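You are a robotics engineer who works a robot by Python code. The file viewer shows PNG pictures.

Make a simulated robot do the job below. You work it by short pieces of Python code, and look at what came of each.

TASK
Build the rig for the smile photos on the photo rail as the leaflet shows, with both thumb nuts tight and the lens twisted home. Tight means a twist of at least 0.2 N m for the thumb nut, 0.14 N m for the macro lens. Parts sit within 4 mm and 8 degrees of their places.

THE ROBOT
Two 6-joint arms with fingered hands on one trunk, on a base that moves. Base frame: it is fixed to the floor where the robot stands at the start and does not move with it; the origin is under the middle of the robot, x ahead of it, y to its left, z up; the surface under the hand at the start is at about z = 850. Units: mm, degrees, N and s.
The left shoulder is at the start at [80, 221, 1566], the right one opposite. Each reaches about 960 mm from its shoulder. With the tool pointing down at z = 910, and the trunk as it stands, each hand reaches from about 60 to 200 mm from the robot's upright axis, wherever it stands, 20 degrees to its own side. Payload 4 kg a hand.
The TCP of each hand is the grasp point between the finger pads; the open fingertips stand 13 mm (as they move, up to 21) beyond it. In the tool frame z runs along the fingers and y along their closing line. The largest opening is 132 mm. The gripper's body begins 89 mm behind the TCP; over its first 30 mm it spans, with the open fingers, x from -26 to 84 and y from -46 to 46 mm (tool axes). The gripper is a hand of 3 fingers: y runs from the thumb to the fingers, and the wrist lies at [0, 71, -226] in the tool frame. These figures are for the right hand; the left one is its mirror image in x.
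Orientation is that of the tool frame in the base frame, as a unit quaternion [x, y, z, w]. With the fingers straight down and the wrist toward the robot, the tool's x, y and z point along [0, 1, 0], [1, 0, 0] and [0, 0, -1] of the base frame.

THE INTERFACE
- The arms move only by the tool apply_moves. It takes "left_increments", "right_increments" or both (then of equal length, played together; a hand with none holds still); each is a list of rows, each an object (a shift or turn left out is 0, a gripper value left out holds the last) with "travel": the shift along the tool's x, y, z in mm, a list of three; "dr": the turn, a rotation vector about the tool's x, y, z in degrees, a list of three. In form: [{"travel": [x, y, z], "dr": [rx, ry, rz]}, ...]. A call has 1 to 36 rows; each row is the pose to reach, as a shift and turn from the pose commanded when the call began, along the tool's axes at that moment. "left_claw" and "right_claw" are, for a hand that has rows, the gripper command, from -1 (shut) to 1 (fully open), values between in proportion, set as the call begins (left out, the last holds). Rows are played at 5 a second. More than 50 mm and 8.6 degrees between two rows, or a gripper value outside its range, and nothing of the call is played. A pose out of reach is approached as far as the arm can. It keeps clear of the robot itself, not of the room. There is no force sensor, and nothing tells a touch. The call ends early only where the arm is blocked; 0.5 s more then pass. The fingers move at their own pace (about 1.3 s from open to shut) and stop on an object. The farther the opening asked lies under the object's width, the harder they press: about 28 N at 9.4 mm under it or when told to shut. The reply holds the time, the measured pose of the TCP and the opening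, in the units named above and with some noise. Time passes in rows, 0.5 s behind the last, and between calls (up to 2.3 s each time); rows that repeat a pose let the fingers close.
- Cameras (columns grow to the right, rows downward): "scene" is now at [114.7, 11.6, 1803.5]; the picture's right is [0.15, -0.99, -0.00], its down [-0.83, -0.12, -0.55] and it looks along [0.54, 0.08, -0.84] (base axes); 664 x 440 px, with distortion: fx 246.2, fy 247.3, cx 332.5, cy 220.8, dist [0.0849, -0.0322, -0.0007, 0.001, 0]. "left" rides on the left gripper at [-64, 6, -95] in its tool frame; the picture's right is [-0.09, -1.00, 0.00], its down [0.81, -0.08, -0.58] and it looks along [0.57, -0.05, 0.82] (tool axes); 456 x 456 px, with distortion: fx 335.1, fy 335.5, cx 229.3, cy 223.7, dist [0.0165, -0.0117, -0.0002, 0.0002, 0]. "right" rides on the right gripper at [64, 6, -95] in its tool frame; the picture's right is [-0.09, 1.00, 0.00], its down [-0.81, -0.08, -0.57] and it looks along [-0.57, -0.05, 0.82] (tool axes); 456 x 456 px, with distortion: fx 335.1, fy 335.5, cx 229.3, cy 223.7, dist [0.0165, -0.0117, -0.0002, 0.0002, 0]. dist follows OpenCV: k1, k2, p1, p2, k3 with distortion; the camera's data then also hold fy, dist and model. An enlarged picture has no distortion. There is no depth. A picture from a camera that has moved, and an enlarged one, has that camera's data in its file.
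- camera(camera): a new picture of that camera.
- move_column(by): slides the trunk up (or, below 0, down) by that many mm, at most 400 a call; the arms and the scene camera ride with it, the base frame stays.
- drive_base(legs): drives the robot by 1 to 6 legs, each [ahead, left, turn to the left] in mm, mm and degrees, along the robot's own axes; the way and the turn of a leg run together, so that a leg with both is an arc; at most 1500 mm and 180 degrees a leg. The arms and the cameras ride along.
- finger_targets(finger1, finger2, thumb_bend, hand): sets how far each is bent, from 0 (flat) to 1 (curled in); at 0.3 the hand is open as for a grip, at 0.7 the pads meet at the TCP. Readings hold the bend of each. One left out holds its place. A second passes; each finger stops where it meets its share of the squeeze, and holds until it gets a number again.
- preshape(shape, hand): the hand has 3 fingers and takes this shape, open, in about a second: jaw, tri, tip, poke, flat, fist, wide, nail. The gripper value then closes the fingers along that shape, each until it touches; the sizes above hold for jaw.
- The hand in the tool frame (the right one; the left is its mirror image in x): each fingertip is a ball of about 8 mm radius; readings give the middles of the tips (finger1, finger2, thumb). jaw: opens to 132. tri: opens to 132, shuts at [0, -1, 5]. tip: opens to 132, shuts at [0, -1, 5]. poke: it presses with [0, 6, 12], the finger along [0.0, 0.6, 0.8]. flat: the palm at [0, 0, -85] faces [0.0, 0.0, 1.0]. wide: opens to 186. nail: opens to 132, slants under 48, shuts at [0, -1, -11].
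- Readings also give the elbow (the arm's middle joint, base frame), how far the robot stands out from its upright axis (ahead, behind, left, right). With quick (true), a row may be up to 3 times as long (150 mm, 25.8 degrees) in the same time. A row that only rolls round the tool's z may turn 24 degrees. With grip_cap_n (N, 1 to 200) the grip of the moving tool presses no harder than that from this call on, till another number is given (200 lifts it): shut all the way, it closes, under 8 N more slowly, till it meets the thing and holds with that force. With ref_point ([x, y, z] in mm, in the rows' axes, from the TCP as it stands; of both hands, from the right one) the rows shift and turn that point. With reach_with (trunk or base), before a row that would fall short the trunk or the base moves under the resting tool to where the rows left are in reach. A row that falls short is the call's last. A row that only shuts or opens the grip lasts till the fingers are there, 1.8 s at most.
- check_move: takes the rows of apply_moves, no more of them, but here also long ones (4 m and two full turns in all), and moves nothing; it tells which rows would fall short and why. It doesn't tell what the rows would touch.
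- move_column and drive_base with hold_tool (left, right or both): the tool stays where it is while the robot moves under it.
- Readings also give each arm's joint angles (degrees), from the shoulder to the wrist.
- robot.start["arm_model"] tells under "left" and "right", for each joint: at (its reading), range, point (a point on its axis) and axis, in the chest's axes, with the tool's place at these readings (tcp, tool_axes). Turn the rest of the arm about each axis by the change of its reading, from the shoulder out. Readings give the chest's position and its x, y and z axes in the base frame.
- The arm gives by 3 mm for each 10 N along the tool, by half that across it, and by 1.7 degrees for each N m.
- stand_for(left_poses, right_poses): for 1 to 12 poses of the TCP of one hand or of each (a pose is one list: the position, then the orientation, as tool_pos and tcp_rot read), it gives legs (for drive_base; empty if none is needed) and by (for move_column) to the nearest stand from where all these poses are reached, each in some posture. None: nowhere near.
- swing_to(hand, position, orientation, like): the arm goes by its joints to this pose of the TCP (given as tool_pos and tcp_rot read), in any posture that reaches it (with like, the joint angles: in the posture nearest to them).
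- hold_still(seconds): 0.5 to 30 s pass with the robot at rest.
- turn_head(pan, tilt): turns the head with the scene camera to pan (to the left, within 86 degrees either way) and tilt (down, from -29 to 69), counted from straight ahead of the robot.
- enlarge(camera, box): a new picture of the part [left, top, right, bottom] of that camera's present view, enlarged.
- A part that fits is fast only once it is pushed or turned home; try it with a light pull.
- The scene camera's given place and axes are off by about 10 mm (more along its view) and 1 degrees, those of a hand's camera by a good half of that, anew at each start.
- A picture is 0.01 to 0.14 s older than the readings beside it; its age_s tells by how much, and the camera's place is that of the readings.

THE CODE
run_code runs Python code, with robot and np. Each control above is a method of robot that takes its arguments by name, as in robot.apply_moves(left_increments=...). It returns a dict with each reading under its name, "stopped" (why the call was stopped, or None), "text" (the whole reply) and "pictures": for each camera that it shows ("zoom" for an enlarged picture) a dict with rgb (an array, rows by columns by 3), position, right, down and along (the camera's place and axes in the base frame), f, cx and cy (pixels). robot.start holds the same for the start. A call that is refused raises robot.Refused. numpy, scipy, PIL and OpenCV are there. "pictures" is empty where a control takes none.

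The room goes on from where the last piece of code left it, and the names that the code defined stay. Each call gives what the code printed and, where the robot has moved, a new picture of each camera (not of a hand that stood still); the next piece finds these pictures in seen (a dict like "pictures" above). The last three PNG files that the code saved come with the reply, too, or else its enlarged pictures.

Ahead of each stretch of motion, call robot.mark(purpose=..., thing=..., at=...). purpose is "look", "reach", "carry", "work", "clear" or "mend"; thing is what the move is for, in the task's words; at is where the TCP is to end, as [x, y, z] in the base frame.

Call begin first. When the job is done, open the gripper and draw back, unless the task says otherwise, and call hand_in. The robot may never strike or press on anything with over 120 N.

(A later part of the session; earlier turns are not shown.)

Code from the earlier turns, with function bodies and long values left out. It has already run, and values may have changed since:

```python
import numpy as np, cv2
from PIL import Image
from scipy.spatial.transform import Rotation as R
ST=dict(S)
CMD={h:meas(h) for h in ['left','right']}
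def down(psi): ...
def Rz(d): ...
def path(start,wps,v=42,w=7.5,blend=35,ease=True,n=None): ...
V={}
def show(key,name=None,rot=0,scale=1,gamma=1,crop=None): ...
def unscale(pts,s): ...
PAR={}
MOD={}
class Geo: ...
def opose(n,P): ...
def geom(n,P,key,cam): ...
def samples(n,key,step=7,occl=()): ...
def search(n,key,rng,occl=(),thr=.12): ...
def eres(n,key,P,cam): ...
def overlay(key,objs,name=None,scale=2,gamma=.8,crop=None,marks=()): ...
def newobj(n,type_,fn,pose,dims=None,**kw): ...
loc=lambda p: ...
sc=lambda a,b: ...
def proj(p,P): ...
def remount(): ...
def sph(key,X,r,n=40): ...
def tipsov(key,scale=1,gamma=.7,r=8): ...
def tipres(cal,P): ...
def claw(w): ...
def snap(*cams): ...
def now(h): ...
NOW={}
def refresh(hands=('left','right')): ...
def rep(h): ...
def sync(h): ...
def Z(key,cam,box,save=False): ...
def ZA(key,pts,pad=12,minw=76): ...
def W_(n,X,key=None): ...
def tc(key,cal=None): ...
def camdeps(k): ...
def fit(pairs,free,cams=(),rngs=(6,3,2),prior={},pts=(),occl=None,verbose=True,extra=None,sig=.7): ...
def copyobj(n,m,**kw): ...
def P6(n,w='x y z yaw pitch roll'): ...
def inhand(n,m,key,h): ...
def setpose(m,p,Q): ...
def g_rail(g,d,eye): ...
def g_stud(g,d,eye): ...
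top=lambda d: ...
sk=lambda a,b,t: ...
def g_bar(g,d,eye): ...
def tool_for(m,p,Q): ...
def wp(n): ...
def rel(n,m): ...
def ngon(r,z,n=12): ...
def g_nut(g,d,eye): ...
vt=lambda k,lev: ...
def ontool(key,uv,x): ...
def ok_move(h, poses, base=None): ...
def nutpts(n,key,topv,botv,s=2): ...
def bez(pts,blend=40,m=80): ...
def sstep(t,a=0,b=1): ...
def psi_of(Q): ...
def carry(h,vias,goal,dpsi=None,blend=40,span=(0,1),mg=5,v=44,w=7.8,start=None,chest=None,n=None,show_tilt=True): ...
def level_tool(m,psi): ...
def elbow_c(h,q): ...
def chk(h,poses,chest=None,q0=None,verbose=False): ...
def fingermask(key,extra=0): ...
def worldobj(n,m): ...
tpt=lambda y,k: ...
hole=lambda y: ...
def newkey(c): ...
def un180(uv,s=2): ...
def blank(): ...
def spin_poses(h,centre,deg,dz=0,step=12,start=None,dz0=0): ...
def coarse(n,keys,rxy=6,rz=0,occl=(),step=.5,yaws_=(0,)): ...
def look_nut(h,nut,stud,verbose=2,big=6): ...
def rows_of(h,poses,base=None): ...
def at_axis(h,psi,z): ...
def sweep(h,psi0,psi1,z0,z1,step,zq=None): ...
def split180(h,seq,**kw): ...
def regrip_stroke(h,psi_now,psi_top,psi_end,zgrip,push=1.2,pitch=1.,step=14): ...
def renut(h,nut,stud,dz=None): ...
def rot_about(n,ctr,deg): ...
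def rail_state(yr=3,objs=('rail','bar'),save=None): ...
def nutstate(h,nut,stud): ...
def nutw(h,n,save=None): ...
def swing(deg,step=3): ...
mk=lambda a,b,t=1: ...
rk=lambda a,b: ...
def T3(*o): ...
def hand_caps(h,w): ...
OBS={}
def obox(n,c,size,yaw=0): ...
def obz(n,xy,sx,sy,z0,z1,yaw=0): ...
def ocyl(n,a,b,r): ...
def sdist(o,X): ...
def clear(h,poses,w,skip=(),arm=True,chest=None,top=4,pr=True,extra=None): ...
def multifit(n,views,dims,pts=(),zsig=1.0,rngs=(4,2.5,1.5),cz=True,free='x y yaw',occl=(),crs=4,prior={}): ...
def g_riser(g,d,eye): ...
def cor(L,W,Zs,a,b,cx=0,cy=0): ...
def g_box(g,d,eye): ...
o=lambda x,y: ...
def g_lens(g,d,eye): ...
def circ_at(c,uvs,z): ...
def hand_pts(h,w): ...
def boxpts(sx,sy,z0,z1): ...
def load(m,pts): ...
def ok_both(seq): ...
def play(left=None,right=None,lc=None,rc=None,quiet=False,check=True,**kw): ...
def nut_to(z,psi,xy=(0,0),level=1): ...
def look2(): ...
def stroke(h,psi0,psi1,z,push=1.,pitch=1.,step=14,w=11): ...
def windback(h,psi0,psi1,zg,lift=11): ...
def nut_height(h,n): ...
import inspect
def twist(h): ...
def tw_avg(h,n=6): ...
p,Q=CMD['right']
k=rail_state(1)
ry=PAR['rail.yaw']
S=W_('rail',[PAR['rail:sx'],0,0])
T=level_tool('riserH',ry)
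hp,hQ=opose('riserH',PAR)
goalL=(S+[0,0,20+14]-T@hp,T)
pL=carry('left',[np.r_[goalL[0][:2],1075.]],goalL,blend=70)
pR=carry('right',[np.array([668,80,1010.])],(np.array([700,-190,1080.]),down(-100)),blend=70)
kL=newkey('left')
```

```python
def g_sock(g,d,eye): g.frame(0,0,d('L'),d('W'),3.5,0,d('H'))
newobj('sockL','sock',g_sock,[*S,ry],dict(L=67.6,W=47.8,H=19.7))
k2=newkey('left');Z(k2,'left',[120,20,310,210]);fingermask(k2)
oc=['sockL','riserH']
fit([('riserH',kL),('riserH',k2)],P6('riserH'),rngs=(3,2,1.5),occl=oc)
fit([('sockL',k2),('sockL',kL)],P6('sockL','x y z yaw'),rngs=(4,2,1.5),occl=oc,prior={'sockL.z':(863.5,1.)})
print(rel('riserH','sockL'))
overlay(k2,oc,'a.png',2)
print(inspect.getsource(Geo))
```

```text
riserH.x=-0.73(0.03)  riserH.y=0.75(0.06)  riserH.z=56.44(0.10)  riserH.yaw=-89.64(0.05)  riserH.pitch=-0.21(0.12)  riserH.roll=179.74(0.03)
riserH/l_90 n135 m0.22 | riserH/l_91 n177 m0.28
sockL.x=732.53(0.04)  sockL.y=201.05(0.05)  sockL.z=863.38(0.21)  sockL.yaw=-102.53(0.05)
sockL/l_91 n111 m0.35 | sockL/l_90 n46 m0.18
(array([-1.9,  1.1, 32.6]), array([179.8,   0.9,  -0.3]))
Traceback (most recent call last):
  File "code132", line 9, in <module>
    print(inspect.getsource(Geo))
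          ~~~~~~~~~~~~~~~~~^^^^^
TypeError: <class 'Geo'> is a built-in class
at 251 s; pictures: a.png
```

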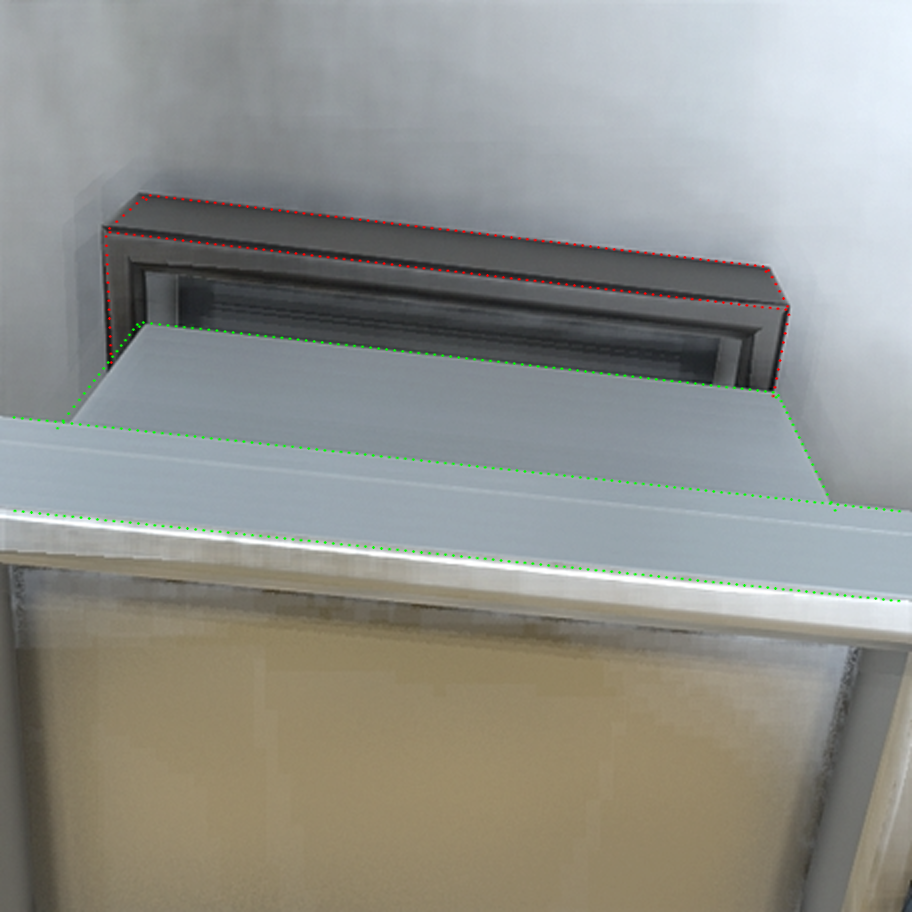

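```python
def aim(m,p,Q,rot=1.):
    h=MOD[m]['hand'];tp,T=NOW[h];c,C=CMD[h];hp,hQ=wp(m)
    D=R.from_rotvec(R.from_matrix(Q@hQ.T).as_rotvec()*rot).as_matrix();gp=p-D@(hp-tp)
    return c+(gp-tp),D@C
def tgt(n,off=(0,0,0),yaw=0):
    p,Q=wp(n);return p+Q@np.array(off,float),Q@Rz(yaw)
def line(h,goal,v=8,w=3,ease=True,n=None): return path(CMD[h],[goal],v=v,w=w,ease=ease,n=n)
g=aim('riserH',*tgt('sockL',[0,0,21.5],180))
robot.mark(purpose='carry',thing='riser',at=[float(v) for v in g[0]])
play(left=line('left',g,6))
kL=newkey('left');Z(kL,'left',[0,0,456,456]);fingermask(kL)
k2=newkey('left');Z(k2,'left',[120,20,310,210]);fingermask(k2)
fit([('riserH',kL),('riserH',k2)],P6('riserH'),rngs=(2,1.5),occl=oc)
fit([('sockL',k2),('sockL',kL)],P6('sockL','x y z yaw'),rngs=(4,2,1.5),occl=oc,prior={'sockL.z':(863.5,1.)})
print(rel('riserH','sockL'))
overlay(k2,oc,'a.png',2)
```

```text
left pos [735.2 200.8 942.3] err [1.9 1.2 0.6] rot err [0.14, -0.22, 0.08] w 62.3 t 252.3
riserH.x=-0.73(0.03)  riserH.y=0.72(0.06)  riserH.z=56.44(0.10)  riserH.yaw=-89.64(0.05)  riserH.pitch=-0.21(0.11)  riserH.roll=179.74(0.02)
riserH/l_92 n137 m0.19 | riserH/l_93 n178 m0.25
sockL.x=733.46(0.04)  sockL.y=199.95(0.04)  sockL.z=863.61(0.19)  sockL.yaw=-102.60(0.05)
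sockL/l_93 n70 m0.07 | sockL/l_92 n47 m0.58
(array([-0.8,  0.5, 22.2]), array([179.9,  -0. ,   0. ]))
at 252 s; pictures: scene, left, a.png
```

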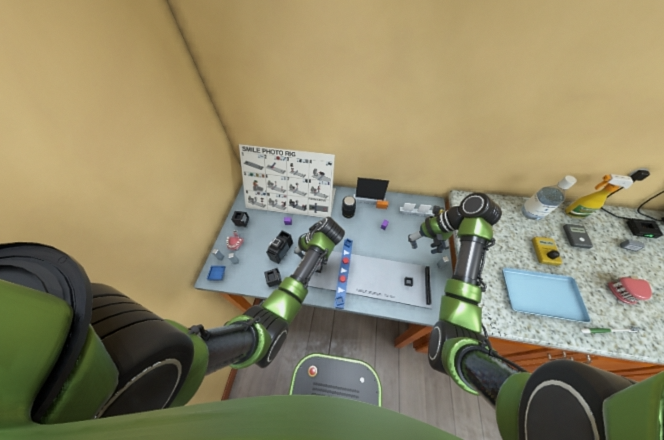

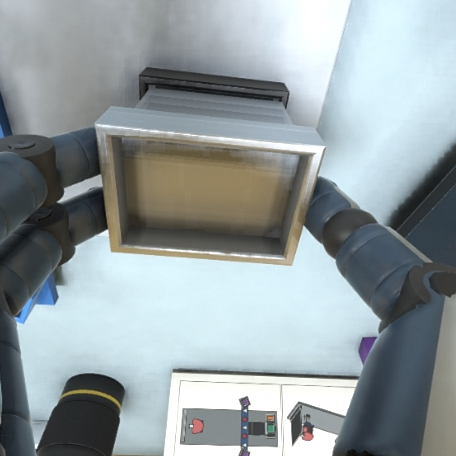

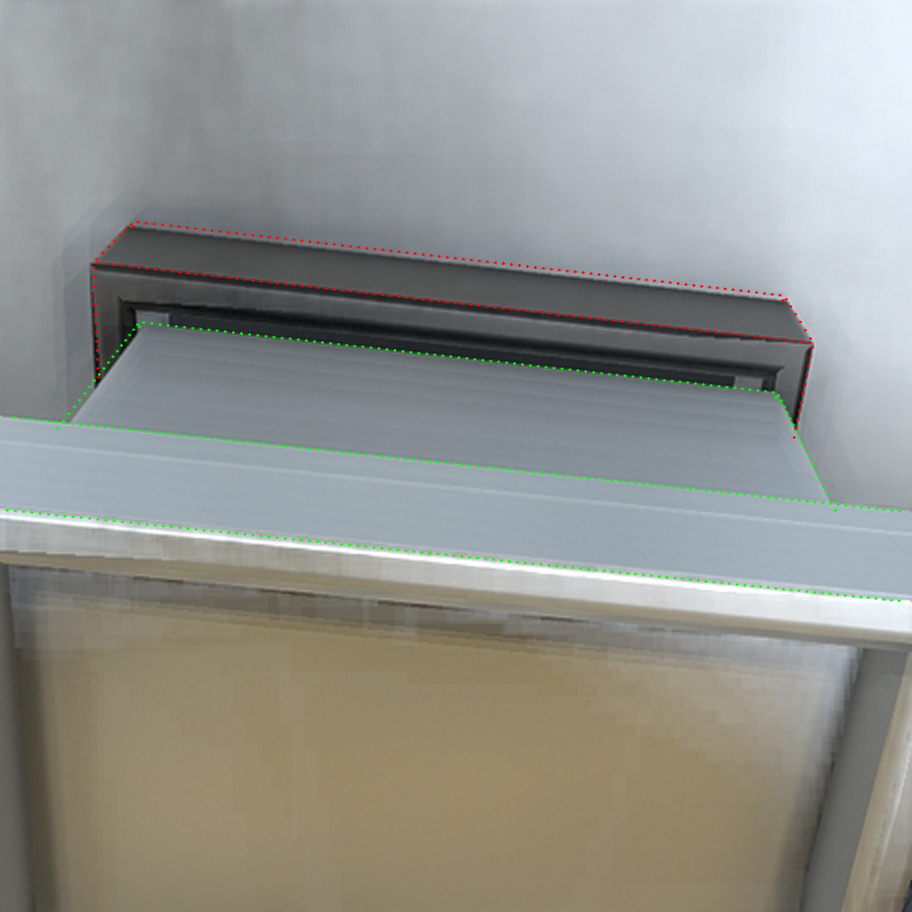

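```python
g1=aim('riserH',*tgt('sockL',[0,0,20.5],180));g2=aim('riserH',*tgt('sockL',[0,0,11],180))
robot.mark(purpose='carry',thing='riser',at=[float(v) for v in g2[0]])
play(left=[g1]+path(g1,[g2],v=4,ease=False))
def relook(h,held,target,box=None,ft='x y z yaw',prior={},oc=None,save='a.png',rh=(2,1.5),rt=(3,2,1.5),fh='x y z yaw pitch roll',pts=None,pad=25):
    k1=newkey(h);Z(k1,h,[0,0,456,456]);fingermask(k1);ks=[k1]
    if box is not None: k2=newkey(h);Z(k2,h,box);fingermask(k2);ks.append(k2)
    elif pts is not None: k2=newkey(h);ZA(k2,pts,pad=pad);fingermask(k2);ks.append(k2)
    oc=oc or [target,held]
    if fh: fit([(held,k) for k in ks],P6(held,fh),rngs=rh,occl=oc,verbose=2)
    if ft: fit([(target,k) for k in ks],P6(target,ft),rngs=rt,occl=oc,prior=prior,verbose=2)
    print('rel',rel(held,target))
    if save: overlay(ks[-1],oc,save,2)
    return ks
ks=relook('left','riserH','sockL',[120,20,310,210],prior={'sockL.z':(863.5,1.)},rt=(4,2,1.5))
```

```text
left pos [733.9 201.7 930.7] err [1.2 2.7 0.2] rot err [0.02, -0.25, -0.01] w 62.3 t 253.4
riserH.x=-0.85(0.05)  riserH.y=1.23(0.09)  riserH.z=56.26(0.11)  riserH.yaw=-89.54(0.06)  riserH.pitch=-0.79(0.15)  riserH.roll=179.79(0.05)
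sockL.x=733.44(0.04)  sockL.y=201.54(0.04)  sockL.z=864.19(0.15)  sockL.yaw=-102.58(0.04)
rel (array([ 0.8, -0.7, 10.2]), array([179.8,   0.7,   0. ]))
at 253 s; pictures: scene, left, a.png
```

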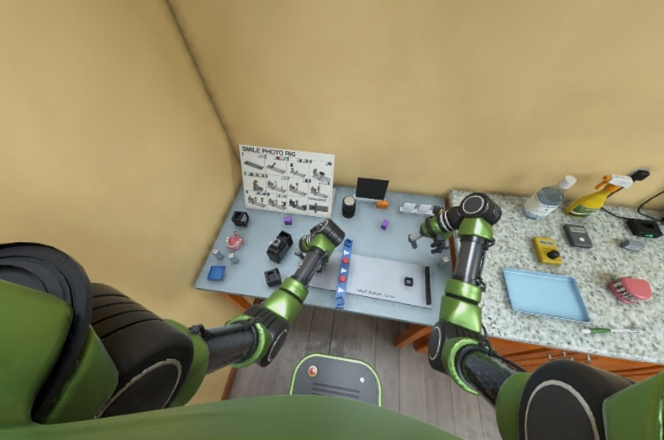

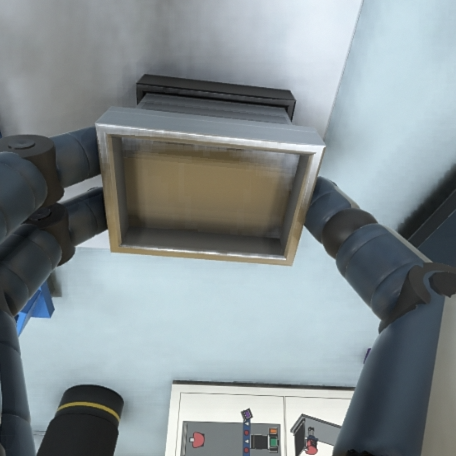

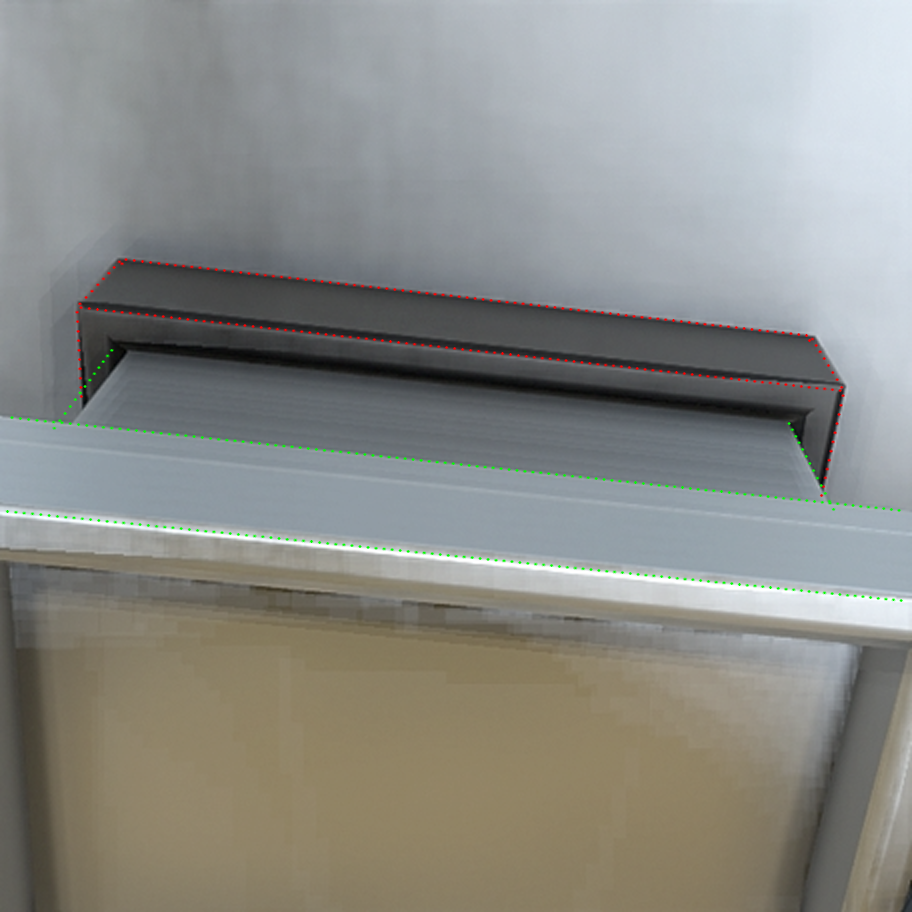

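```python
def push(h,d,steps,log=True,dirn=np.array([0,0,-1.]),side=np.zeros(3),maxerr=9):
    out=[]
    for i,s in enumerate(steps):
        p,Q=CMD[h];g=(p+dirn*s+(side if i==0 else 0),Q)
        play(**{h:path(CMD[h],[g],v=4,ease=False)},quiet=True)
        tp,T=NOW[h];e=tp-CMD[h][0];out.append((round(float(CMD[h][0]@-dirn),1),round(float(tp@-dirn),1)))
        print('cmd %.1f meas %.1f give %.1f'%(*out[-1],-e@dirn),'err',e,'w',ST[h+'_gripper_width'],ST[h+'_fingertips'])
        if -e@dirn>maxerr: break
    return out
robot.mark(purpose='work',thing='riser',at=[733.,201.,919.])
push('left',None,[8,4,4],side=np.array([.3,.7,0]))
ks=relook('left','riserH','sockL',[110,20,310,220],prior={'sockL.z':(863.5,1.)},rt=(4,2,1.5))
```

```text
cmd 922.4 meas 923.3 give 0.9 err [0.7 0.8 0.9] w 62.2 [[-12.5, 40.2, 5.3], [11.6, 40.6, 4.9], [-0.4, -40.3, 3.6]]
cmd 918.4 meas 922.9 give 4.5 err [1.5 0.8 4.5] w 62.0 [[-12.5, 40.2, 5.3], [11.6, 40.6, 4.9], [-0.4, -40.3, 3.6]]
cmd 914.4 meas 922.4 give 8.0 err [ 1.  -0.5  8. ] w 62.0 [[-12.5, 40.2, 5.3], [12.1, 40.3, 4.4], [-0.4, -40.3, 3.6]]
riserH.x=-0.36(0.12)  riserH.y=0.39(0.16)  riserH.z=55.23(0.11)  riserH.yaw=-90.07(0.09)  riserH.pitch=0.09(0.22)  riserH.roll=179.25(0.10)
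sockL.x=734.78(0.09)  sockL.y=199.83(0.10)  sockL.z=858.02(0.38)  sockL.yaw=-103.12(0.05)
rel (array([ 1. , -1. ,  9.2]), array([-179.2,   -0.3,   -0.8]))
at 255 s; pictures: scene, left, a.png
```

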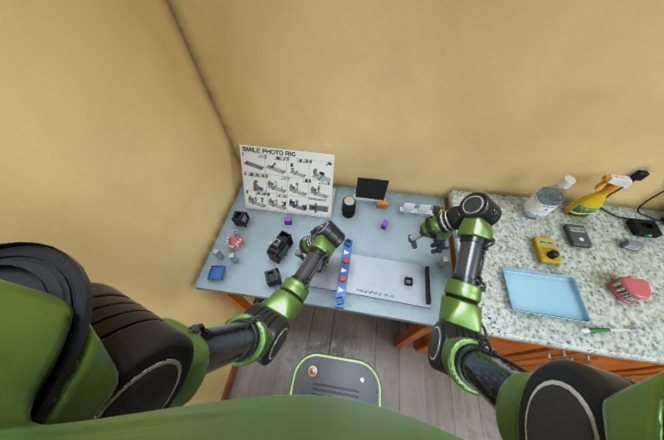

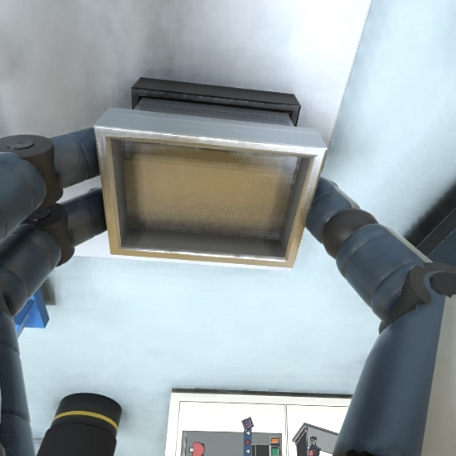

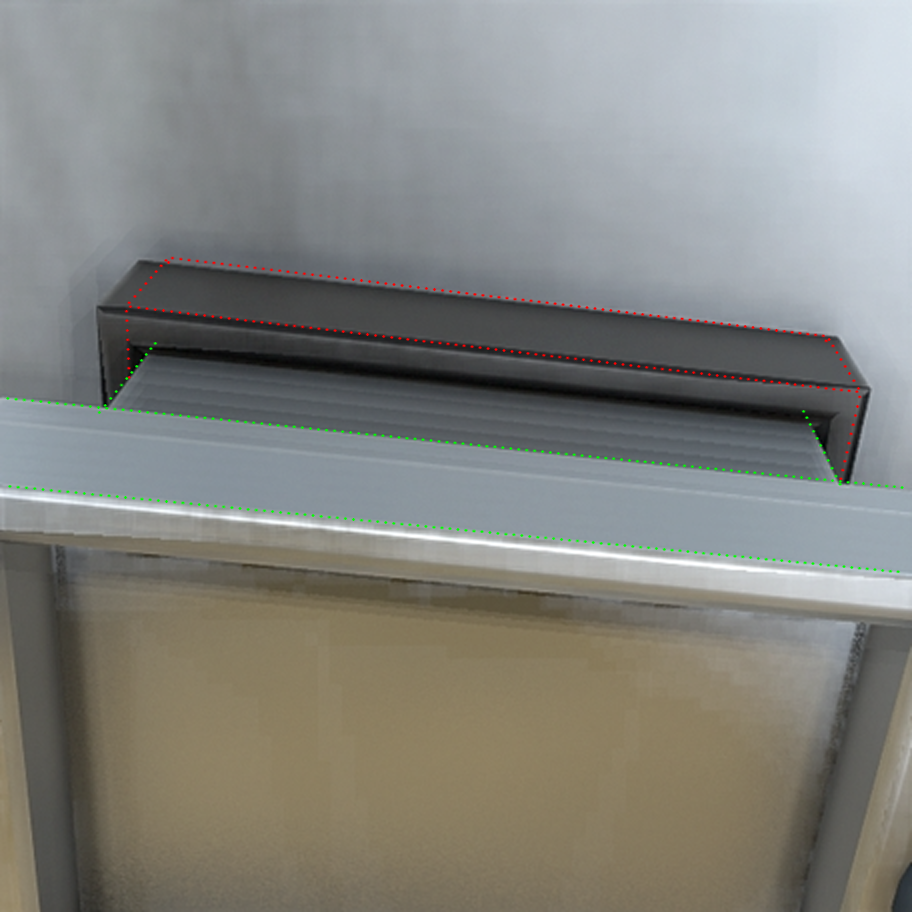

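```python
for q,v in zip('x y z yaw'.split(),[733.4,200.3,864,-102.56]): PAR['sockL.'+q]=v
k2=ks[-1]
pts=[('sockL',k2,cor('L','W','H',1,-1),unscale((98,307),2)),('sockL',k2,cor('L','W','H',-1,-1),unscale((871,388),2)),('sockL',k2,cor('L','W',0,1,-1),unscale((139,260),2)),('sockL',k2,cor('L','W',0,-1,-1),unscale((838,336),2))]
fit([],P6('sockL','x y z yaw'),pts=pts)
fit([('sockL',k2)],P6('sockL','x y z yaw'),rngs=(1.5,1.5),occl=oc)
print(rel('riserH','sockL'))
overlay(k2,oc,'a.png',2)
print([k for k in V.keys()][:80])
```

```text
sockL.x=732.83(0.18)  sockL.y=199.68(0.16)  sockL.z=865.84(0.59)  sockL.yaw=-102.49(0.22)

sockL.x=733.20(0.04)  sockL.y=199.46(0.04)  sockL.z=865.28(0.15)  sockL.yaw=-102.60(0.04)
sockL/l_97 n121 m0.09
(array([0.2, 0.4, 1.9]), array([-179.7,   -0.3,   -0.8]))
['s1L', 's1R', 's1M', 'l1', 'r1', 's1F', 's2', 'l2', 'r2', 't', 'l2bar', 's2rail', 'r2rail', 'l2rail', 's2L', 's2R', 's0', 'l0', 'r0', 's0b', 's0c', 'lt1', 'lt2', 'rt1', 'rt2', 'lnow', 'rnow', 'l3', 'l3b', 'l4', 's4', 'l5', 'l6', 'l6m', 'l6j', 's6st', 'l7', 'l7s', 'l7h', 'l7k', 's7', 'l8', 'l8h', 'l9', 'l9h', 'l10', 'l10h', 'l10e', 's10', 'l11', 'l11n', 'l11b', 'l11f', 'l11p', 's11b', 's11r', 'l12', 'l12n', 's12', 'l12t', 'l12p', 'l13n', 'l14', 'l14n', 'l14b', 'l14c', 'l_3', 'l_4', 'l_5', 'l_6', 'r15', 'r15w', 'l_7', 'l_8', 'l_9', 'l_10', 'l_11', 'l_12', 'l_13', 'l_14']
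at 255 s; pictures: a.png
```

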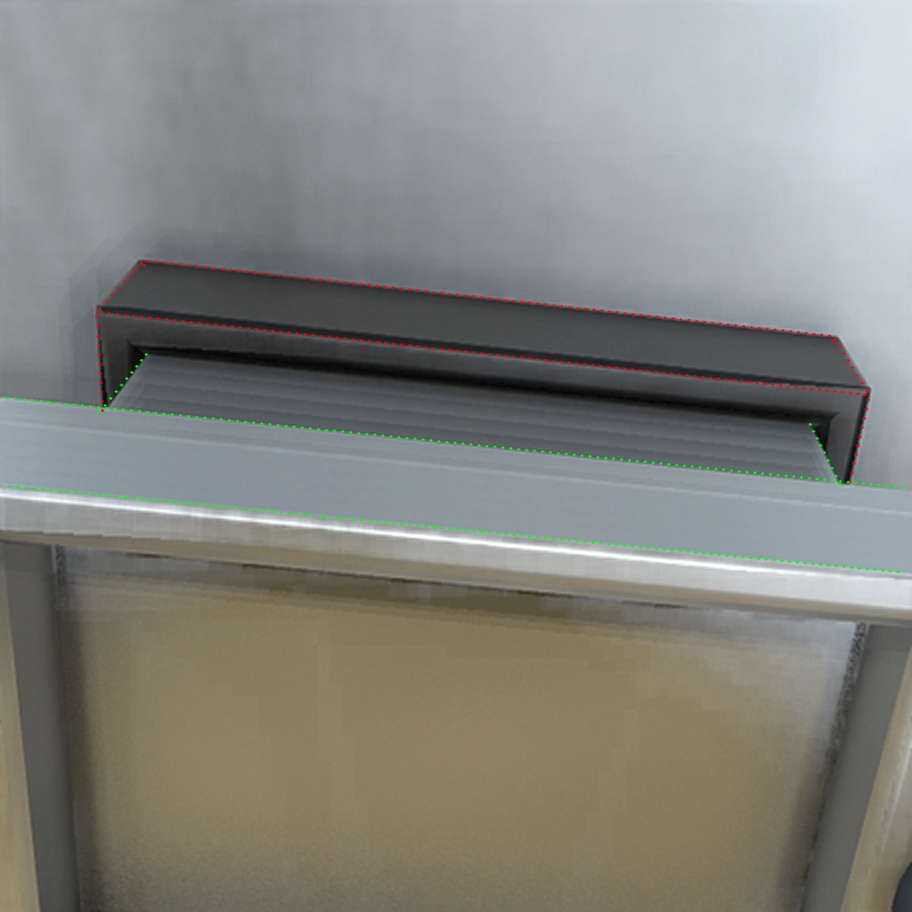

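```python
robot.mark(purpose='work',thing='riser',at=[733.,201.,926.])
push('left',None,[-12.5],maxerr=99)
ks=relook('left','riserH','sockL',[110,20,310,220],prior={'sockL.z':(865,1.5)},rt=(3,2,1.5))
```

```text
cmd 926.9 meas 926.3 give -0.6 err [-0.5  0.5 -0.6] w 62.2 [[-12.5, 40.2, 5.3], [12.1, 40.3, 4.4], [-0.4, -40.3, 3.6]]
riserH.x=-0.79(0.06)  riserH.y=0.47(0.17)  riserH.z=55.68(0.10)  riserH.yaw=-89.89(0.09)  riserH.pitch=0.05(0.23)  riserH.roll=179.64(0.05)
sockL.x=732.84(0.05)  sockL.y=199.76(0.04)  sockL.z=864.56(0.19)  sockL.yaw=-102.65(0.04)
rel (array([-0.2, -1.5,  6. ]), array([-179.8,   -0.3,   -0.2]))
at 257 s; pictures: scene, left, a.png
```

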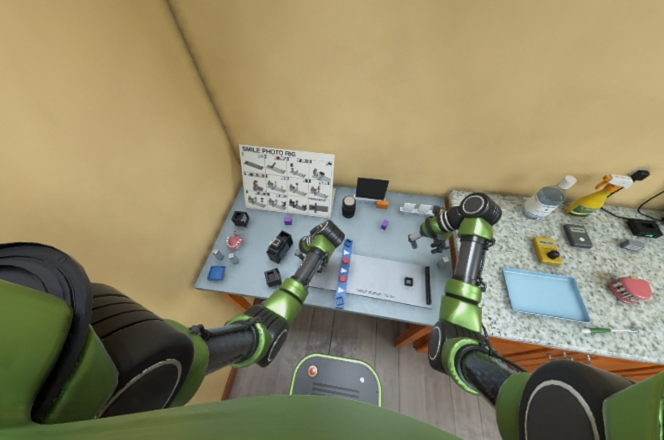

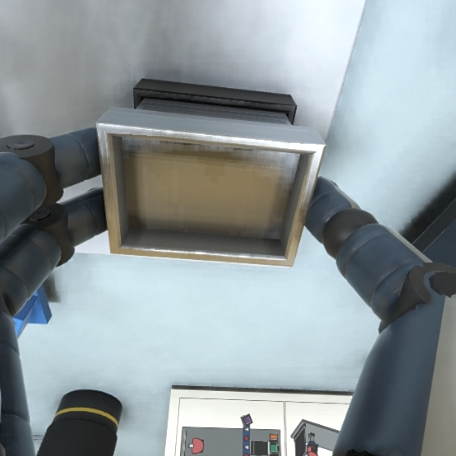

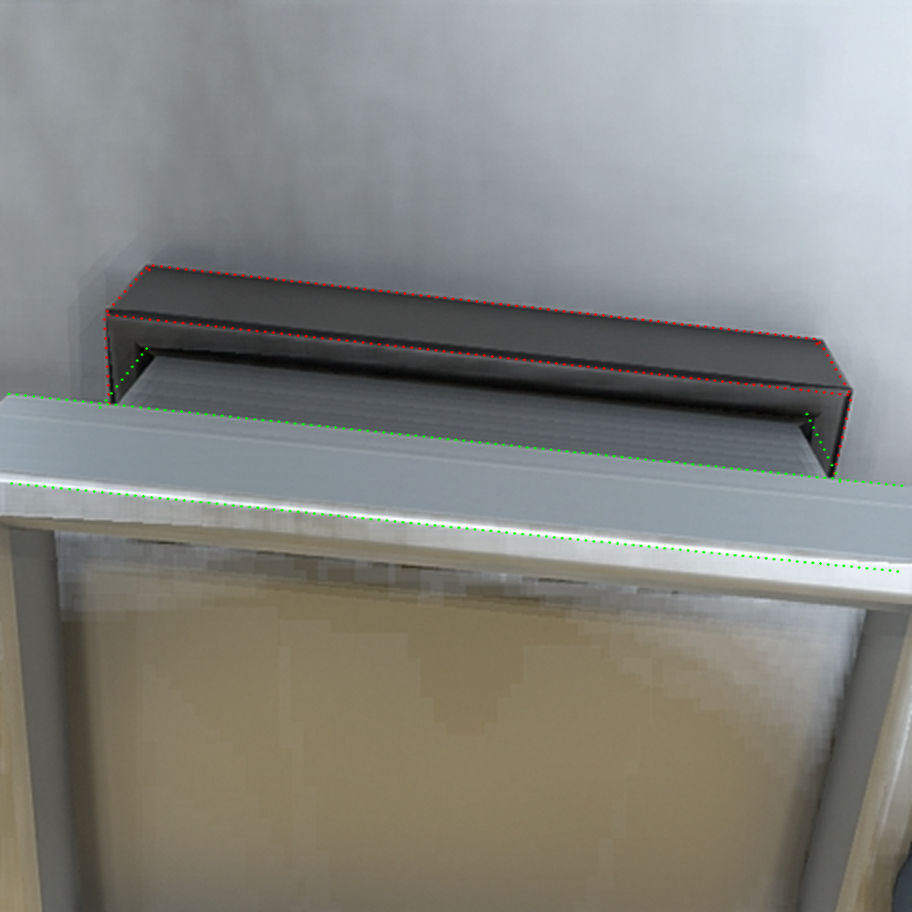

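```python
robot.mark(purpose='work',thing='riser',at=[733.,201.,922.])
push('left',None,[16.5],maxerr=99,side=np.array([.4,0,0]))
ks=relook('left','riserH','sockL',[110,20,310,220],prior={'sockL.z':(865,1.5)},rt=(5,3,2,1.5),rh=(4,2,1.5))
```

```text
cmd 910.4 meas 915.5 give 5.1 err [0.2 0.9 5.1] w 62.3 [[-12.5, 40.7, 4.2], [12.1, 40.3, 4.4], [1.0, -39.8, 3.5]]
riserH.x=0.81(0.17)  riserH.y=0.86(0.15)  riserH.z=53.16(0.12)  riserH.yaw=-89.28(0.14)  riserH.pitch=-1.18(0.23)  riserH.roll=176.80(0.22)
sockL.x=732.48(0.04)  sockL.y=200.02(0.04)  sockL.z=863.73(0.14)  sockL.yaw=-102.61(0.04)
rel (array([ 0.1,  1.4, -1.4]), array([179.5,   1.2,  -2.9]))
at 258 s; pictures: scene, left, a.png
```

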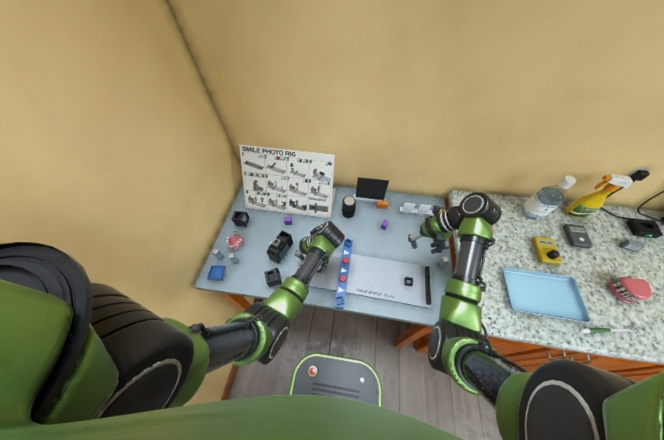

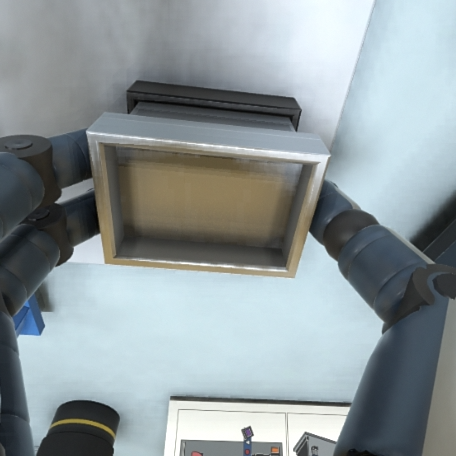

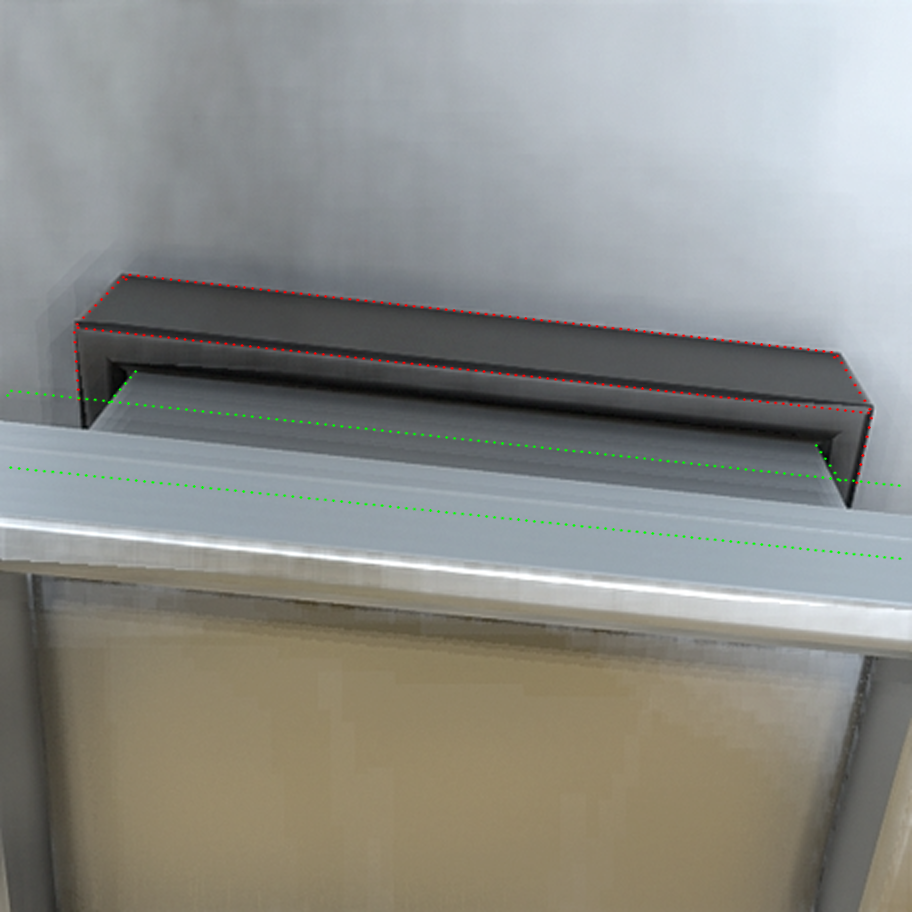

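```python
k1,k2=ks
PAR['riserH.roll']=180;PAR['riserH.pitch']=0;PAR['riserH.z']=51;PAR['riserH.x']=-1
cs=[(a,b) for a in(1,-1) for b in (1,-1)]
uvs=[(87,133),(330,154),(295,278),(104,264)]
pts=[]
for uv in uvs:
    best=min(cs,key=lambda c:np.linalg.norm(proj(tc(k1),W_('riserH',cor('RL','RW','H',*c)(lambda k:PAR['riser:'+k])))[0]-uv))
    pts.append(('riserH',k1,cor('RL','RW','H',*best),np.array(uv,float)))
fit([],P6('riserH','x y z yaw'),pts=pts)
fit([('riserH',k1),('riserH',k2)],P6('riserH'),rngs=(2,1.5,1.5),occl=oc)
print(rel('riserH','sockL'))
overlay(k1,oc,'a.png',2);overlay(k2,oc,'b.png',2)
```

```text
riserH.x=-0.83(0.36)  riserH.y=0.56(0.23)  riserH.z=50.09(0.55)  riserH.yaw=-90.14(0.36)

riserH.x=-1.11(0.06)  riserH.y=0.72(0.16)  riserH.z=49.70(0.09)  riserH.yaw=-89.78(0.09)  riserH.pitch=-0.02(0.22)  riserH.roll=180.06(0.05)
riserH/l_100 n117 m0.31 | riserH/l_101 n136 m0.11
(array([-0. , -0.5,  2.1]), array([180. ,   0.1,   0.4]))
at 258 s; pictures: a.png, b.png
```

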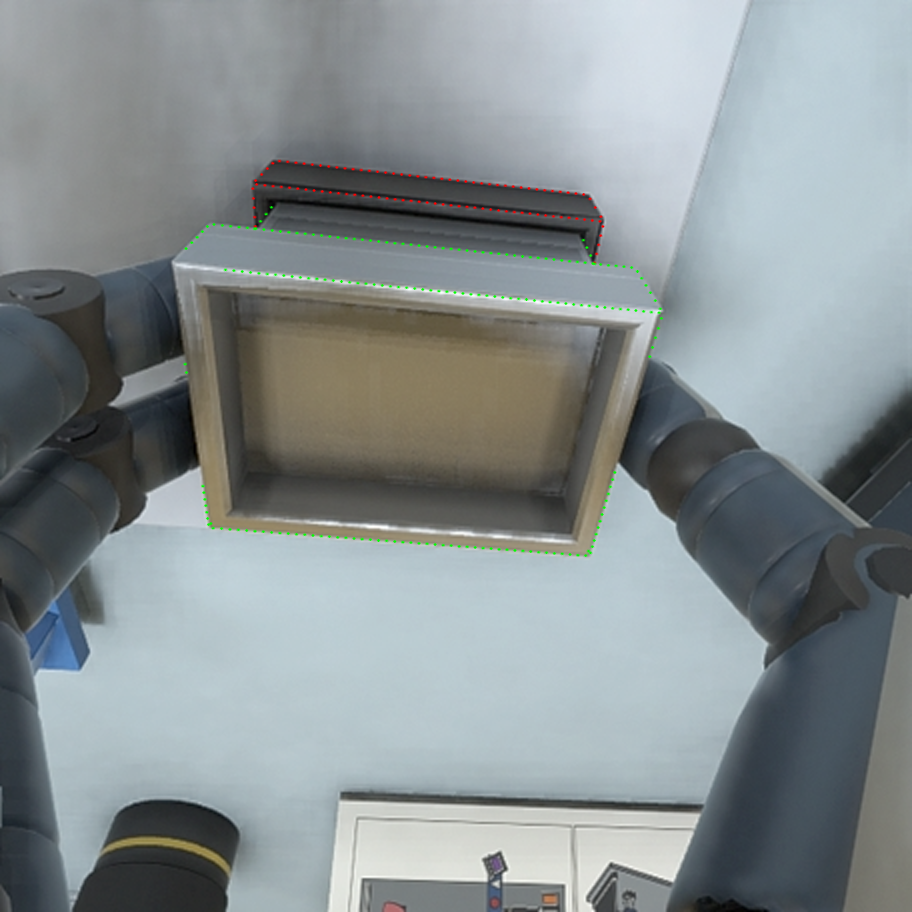

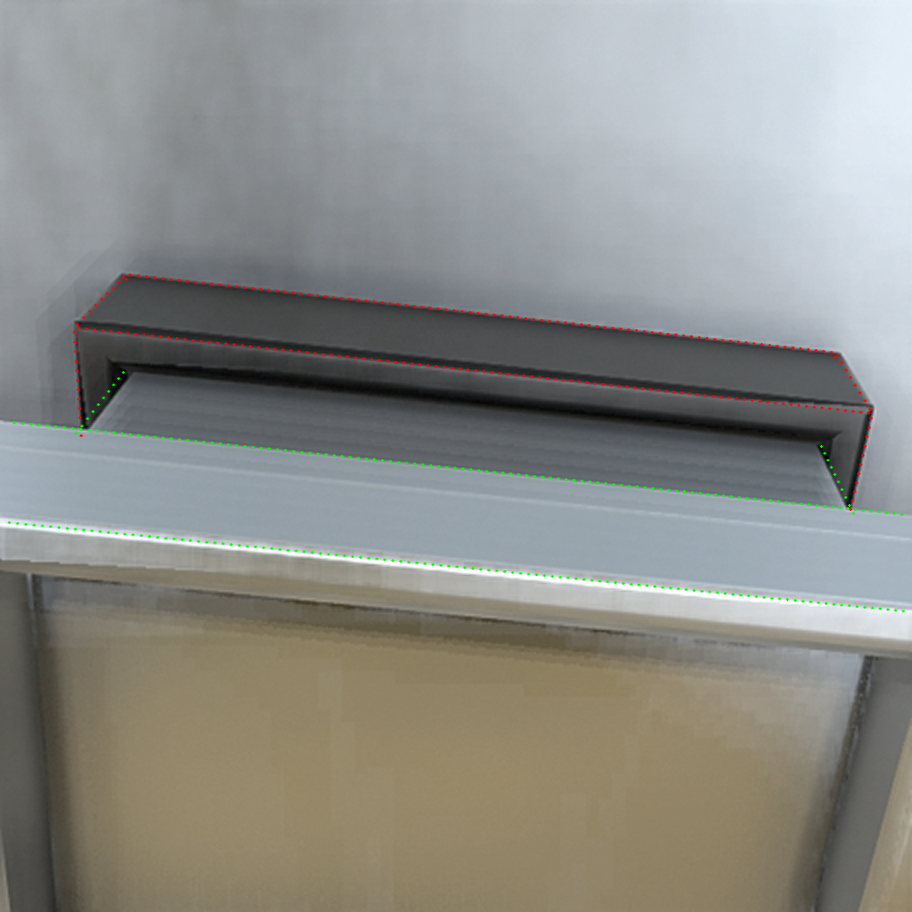

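```python
worldobj('riserH','riser')
print([k for k in V.keys() if not k[1]=='_'])
ims=[show(k,None,0,1,.6) for k in ['l11b','l6m','l2rail']]
print([i.shape for i in ims])
Image.fromarray(np.hstack([cv2.resize(i,(684,684),interpolation=cv2.INTER_CUBIC) for i in ims[:2]])).save('a.png')
show('s11b','b.png',0,1.5,.6)
k=newkey('scene');ZA(k,[[801,347,910]],pad=40);show(k,'c.png',0,1.5,.6);print(k)
```

```text
Traceback (most recent call last):
  File "code140", line 2, in <module>
    print([k for k in V.keys() if not k[1]=='_'])
                                      ~^^^
IndexError: string index out of range
at 258 s; pictures: none, as the robot has not moved
```

```python
print([k for k in V.keys() if '_' not in k])
ims=[show(k,None,0,1,.6) for k in ['l11b','l6m','l2rail']]
print([i.shape for i in ims])
Image.fromarray(np.hstack([cv2.resize(i,(684,684),interpolation=cv2.INTER_CUBIC) for i in ims[:2]])).save('a.png')
show('s11b','b.png',0,1.5,.6)
k=newkey('scene');ZA(k,[[801,347,910]],pad=22);show(k,'c.png',0,1.5,.6);print(k)
```

```text
['s1L', 's1R', 's1M', 'l1', 'r1', 's1F', 's2', 'l2', 'r2', 't', 'l2bar', 's2rail', 'r2rail', 'l2rail', 's2L', 's2R', 's0', 'l0', 'r0', 's0b', 's0c', 'lt1', 'lt2', 'rt1', 'rt2', 'lnow', 'rnow', 'l3', 'l3b', 'l4', 's4', 'l5', 'l6', 'l6m', 'l6j', 's6st', 'l7', 'l7s', 'l7h', 'l7k', 's7', 'l8', 'l8h', 'l9', 'l9h', 'l10', 'l10h', 'l10e', 's10', 'l11', 'l11n', 'l11b', 'l11f', 'l11p', 's11b', 's11r', 'l12', 'l12n', 's12', 'l12t', 'l12p', 'l13n', 'l14', 'l14n', 'l14b', 'l14c', 'r15', 'r15w', 's20', 's20b', 's21', 'l21', 'r22', 'r23', 's24', 'r25', 'r25b', 's26', 'l26', 'l27', 'r27', 'l27r', 'l27l', 'l27p', 'l27j', 'l27g', 'r27g', 'r27j', 'r27c', 's27', 's27L', 'l28', 'l28j', 'l28g', 'l28n', 'l29', 'l29j', 'r30', 'r30n', 'l30a', 'l30b', 'l30f',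 'l30c', 'r31', 'r31n', 's31', 'r32n', 'r33n', 'l34t', 's34', 'r35', 'r35n', 'r35b', 'r35f', 'r35m']
[(456, 456, 3), (456, 456, 3), (456, 456, 3)]
s_102
at 258 s; pictures: a.png, b.png, c.png
```

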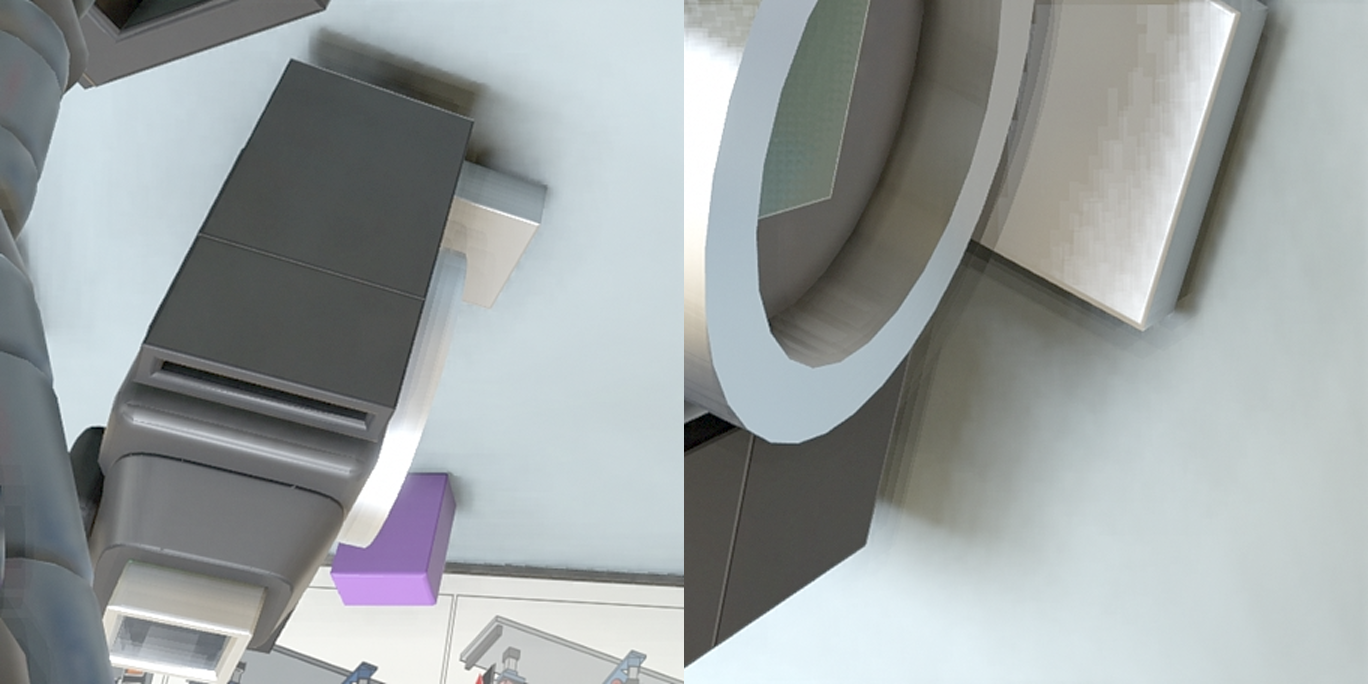

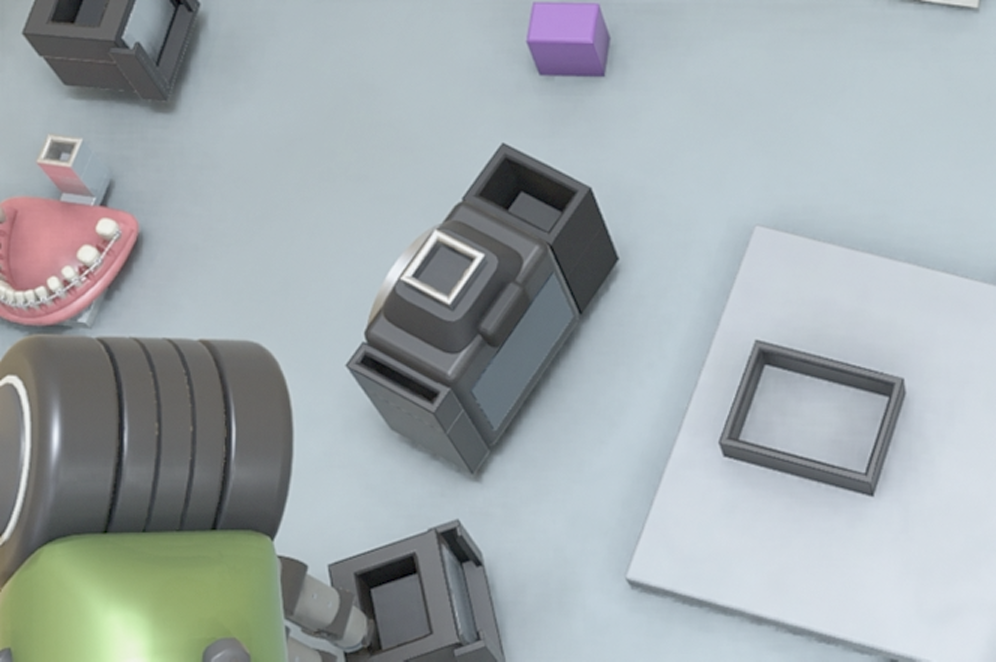

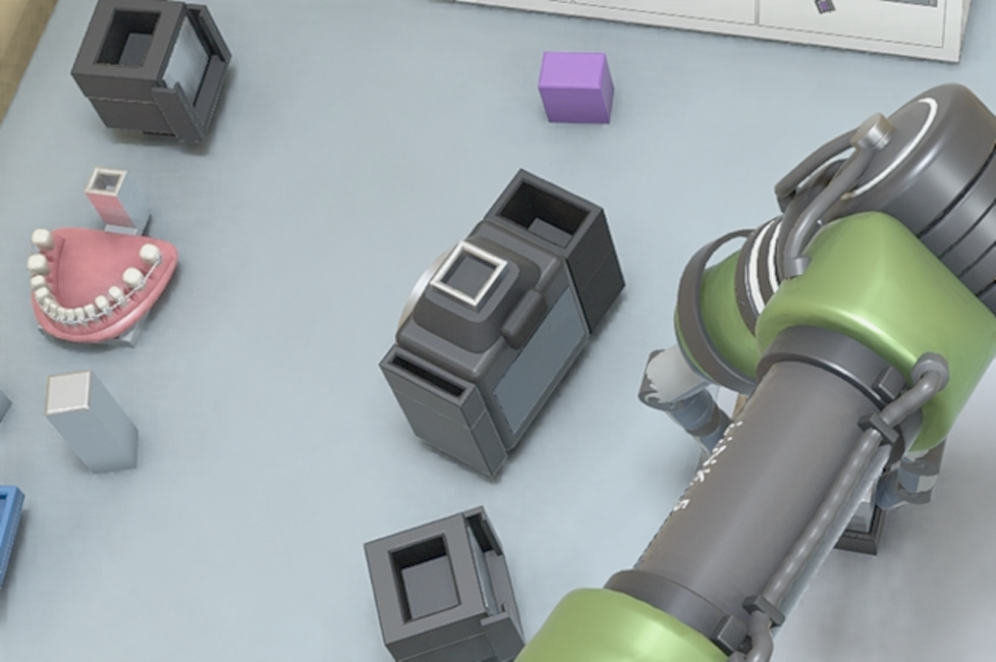

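```python
def views_of(X,minpx=0,pref=None):
    out=[]
    for k in V:
        if len(k)<2 or k[0] not in 'slr' or k.endswith('now'): continue
        try: c=tc(k)
        except Exception as e: continue
        d=np.array(X)-c['position'];z=d@c['along']
        if z<30: continue
        H,W=V[k]['rgb'].shape[:2];u=proj(c,np.array(X,float))[0]
        if 10<u[0]<W-10 and 10<u[1]<H-10 and abs(d@c['right'])/z<1.6: out.append((round(c['f']/z,2),k,np.round(c['position']).tolist()))
    return sorted([o for o in out if o[0]>=minpx],reverse=True)
vs=views_of([801,347,900],.6)
for v in vs: print(v)
def sheet(keys,name,cols=4,sz=340,gamma=.7):
    ims=[]
    for k in keys:
        a=show(k,None,0,1,gamma);a=cv2.resize(np.ascontiguousarray(a),(sz,int(sz*a.shape[0]/a.shape[1])),interpolation=cv2.INTER_AREA);b=np.zeros((sz,sz,3),np.uint8);b[:a.shape[0]]=a[:sz]
        cv2.putText(b,k,(4,18),cv2.FONT_HERSHEY_SIMPLEX,.6,(255,255,0),2);ims.append(b)
    while len(ims)%cols: ims.append(np.zeros((sz,sz,3),np.uint8))
    Image.fromarray(np.vstack([np.hstack(ims[i:i+cols]) for i in range(0,len(ims),cols)])).save(name)
sheet([v[1] for v in vs[:16]],'a.png')
```

```text
(np.float64(2.89), 'l11b', [604.0, 459.0, 1044.0])
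(np.float64(2.88), 'r35b', [652.0, -4.0, 1008.0])
(np.float64(2.41), 'l2rail', [638.0, 417.0, 1176.0])
(np.float64(1.54), 's4', [416.0, 122.0, 1820.0])
(np.float64(1.54), 's11b', [415.0, 122.0, 1820.0])
(np.float64(1.43), 's_102', [317.0, 140.0, 1839.0])
(np.float64(1.43), 'l11', [604.0, 459.0, 1044.0])
(np.float64(1.3), 's27L', [583.0, 90.0, 1839.0])
(np.float64(1.21), 's1L', [95.0, 17.0, 1820.0])
(np.float64(1.19), 'l1', [257.0, 346.0, 1177.0])
(np.float64(1.13), 's2L', [417.0, 123.0, 1820.0])
(np.float64(1.06), 'l0', [679.0, 160.0, 1123.0])
(np.float64(1.05), 'l2', [638.0, 417.0, 1176.0])
(np.float64(1.02), 's34', [353.0, 135.0, 1839.0])
(np.float64(0.96), 'r_60', [634.0, -5.0, 972.0])
(np.float64(0.96), 'r_58', [633.0, -2.0, 976.0])
(np.float64(0.96), 'r_56', [632.0, -3.0, 979.0])
(np.float64(0.95), 'r35', [652.0, -4.0, 1008.0])
(np.float64(0.88), 's_89', [318.0, 142.0, 1839.0])
(np.float64(0.88), 's_75', [317.0, 142.0, 1839.0])
(np.float64(0.88), 's_72', [317.0, 142.0, 1839.0])
(np.float64(0.88), 's_69', [317.0, 142.0, 1839.0])
(np.float64(0.88), 's_66', [317.0, 142.0, 1839.0])
(np.float64(0.88), 's_55', [316.0, 142.0, 1839.0])
(np.float64(0.85), 's0b', [101.0, 17.0, 1820.0])
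(np.float64(0.72), 's20', [418.0, 120.0, 1839.0])
at 258 s; pictures: a.png
```

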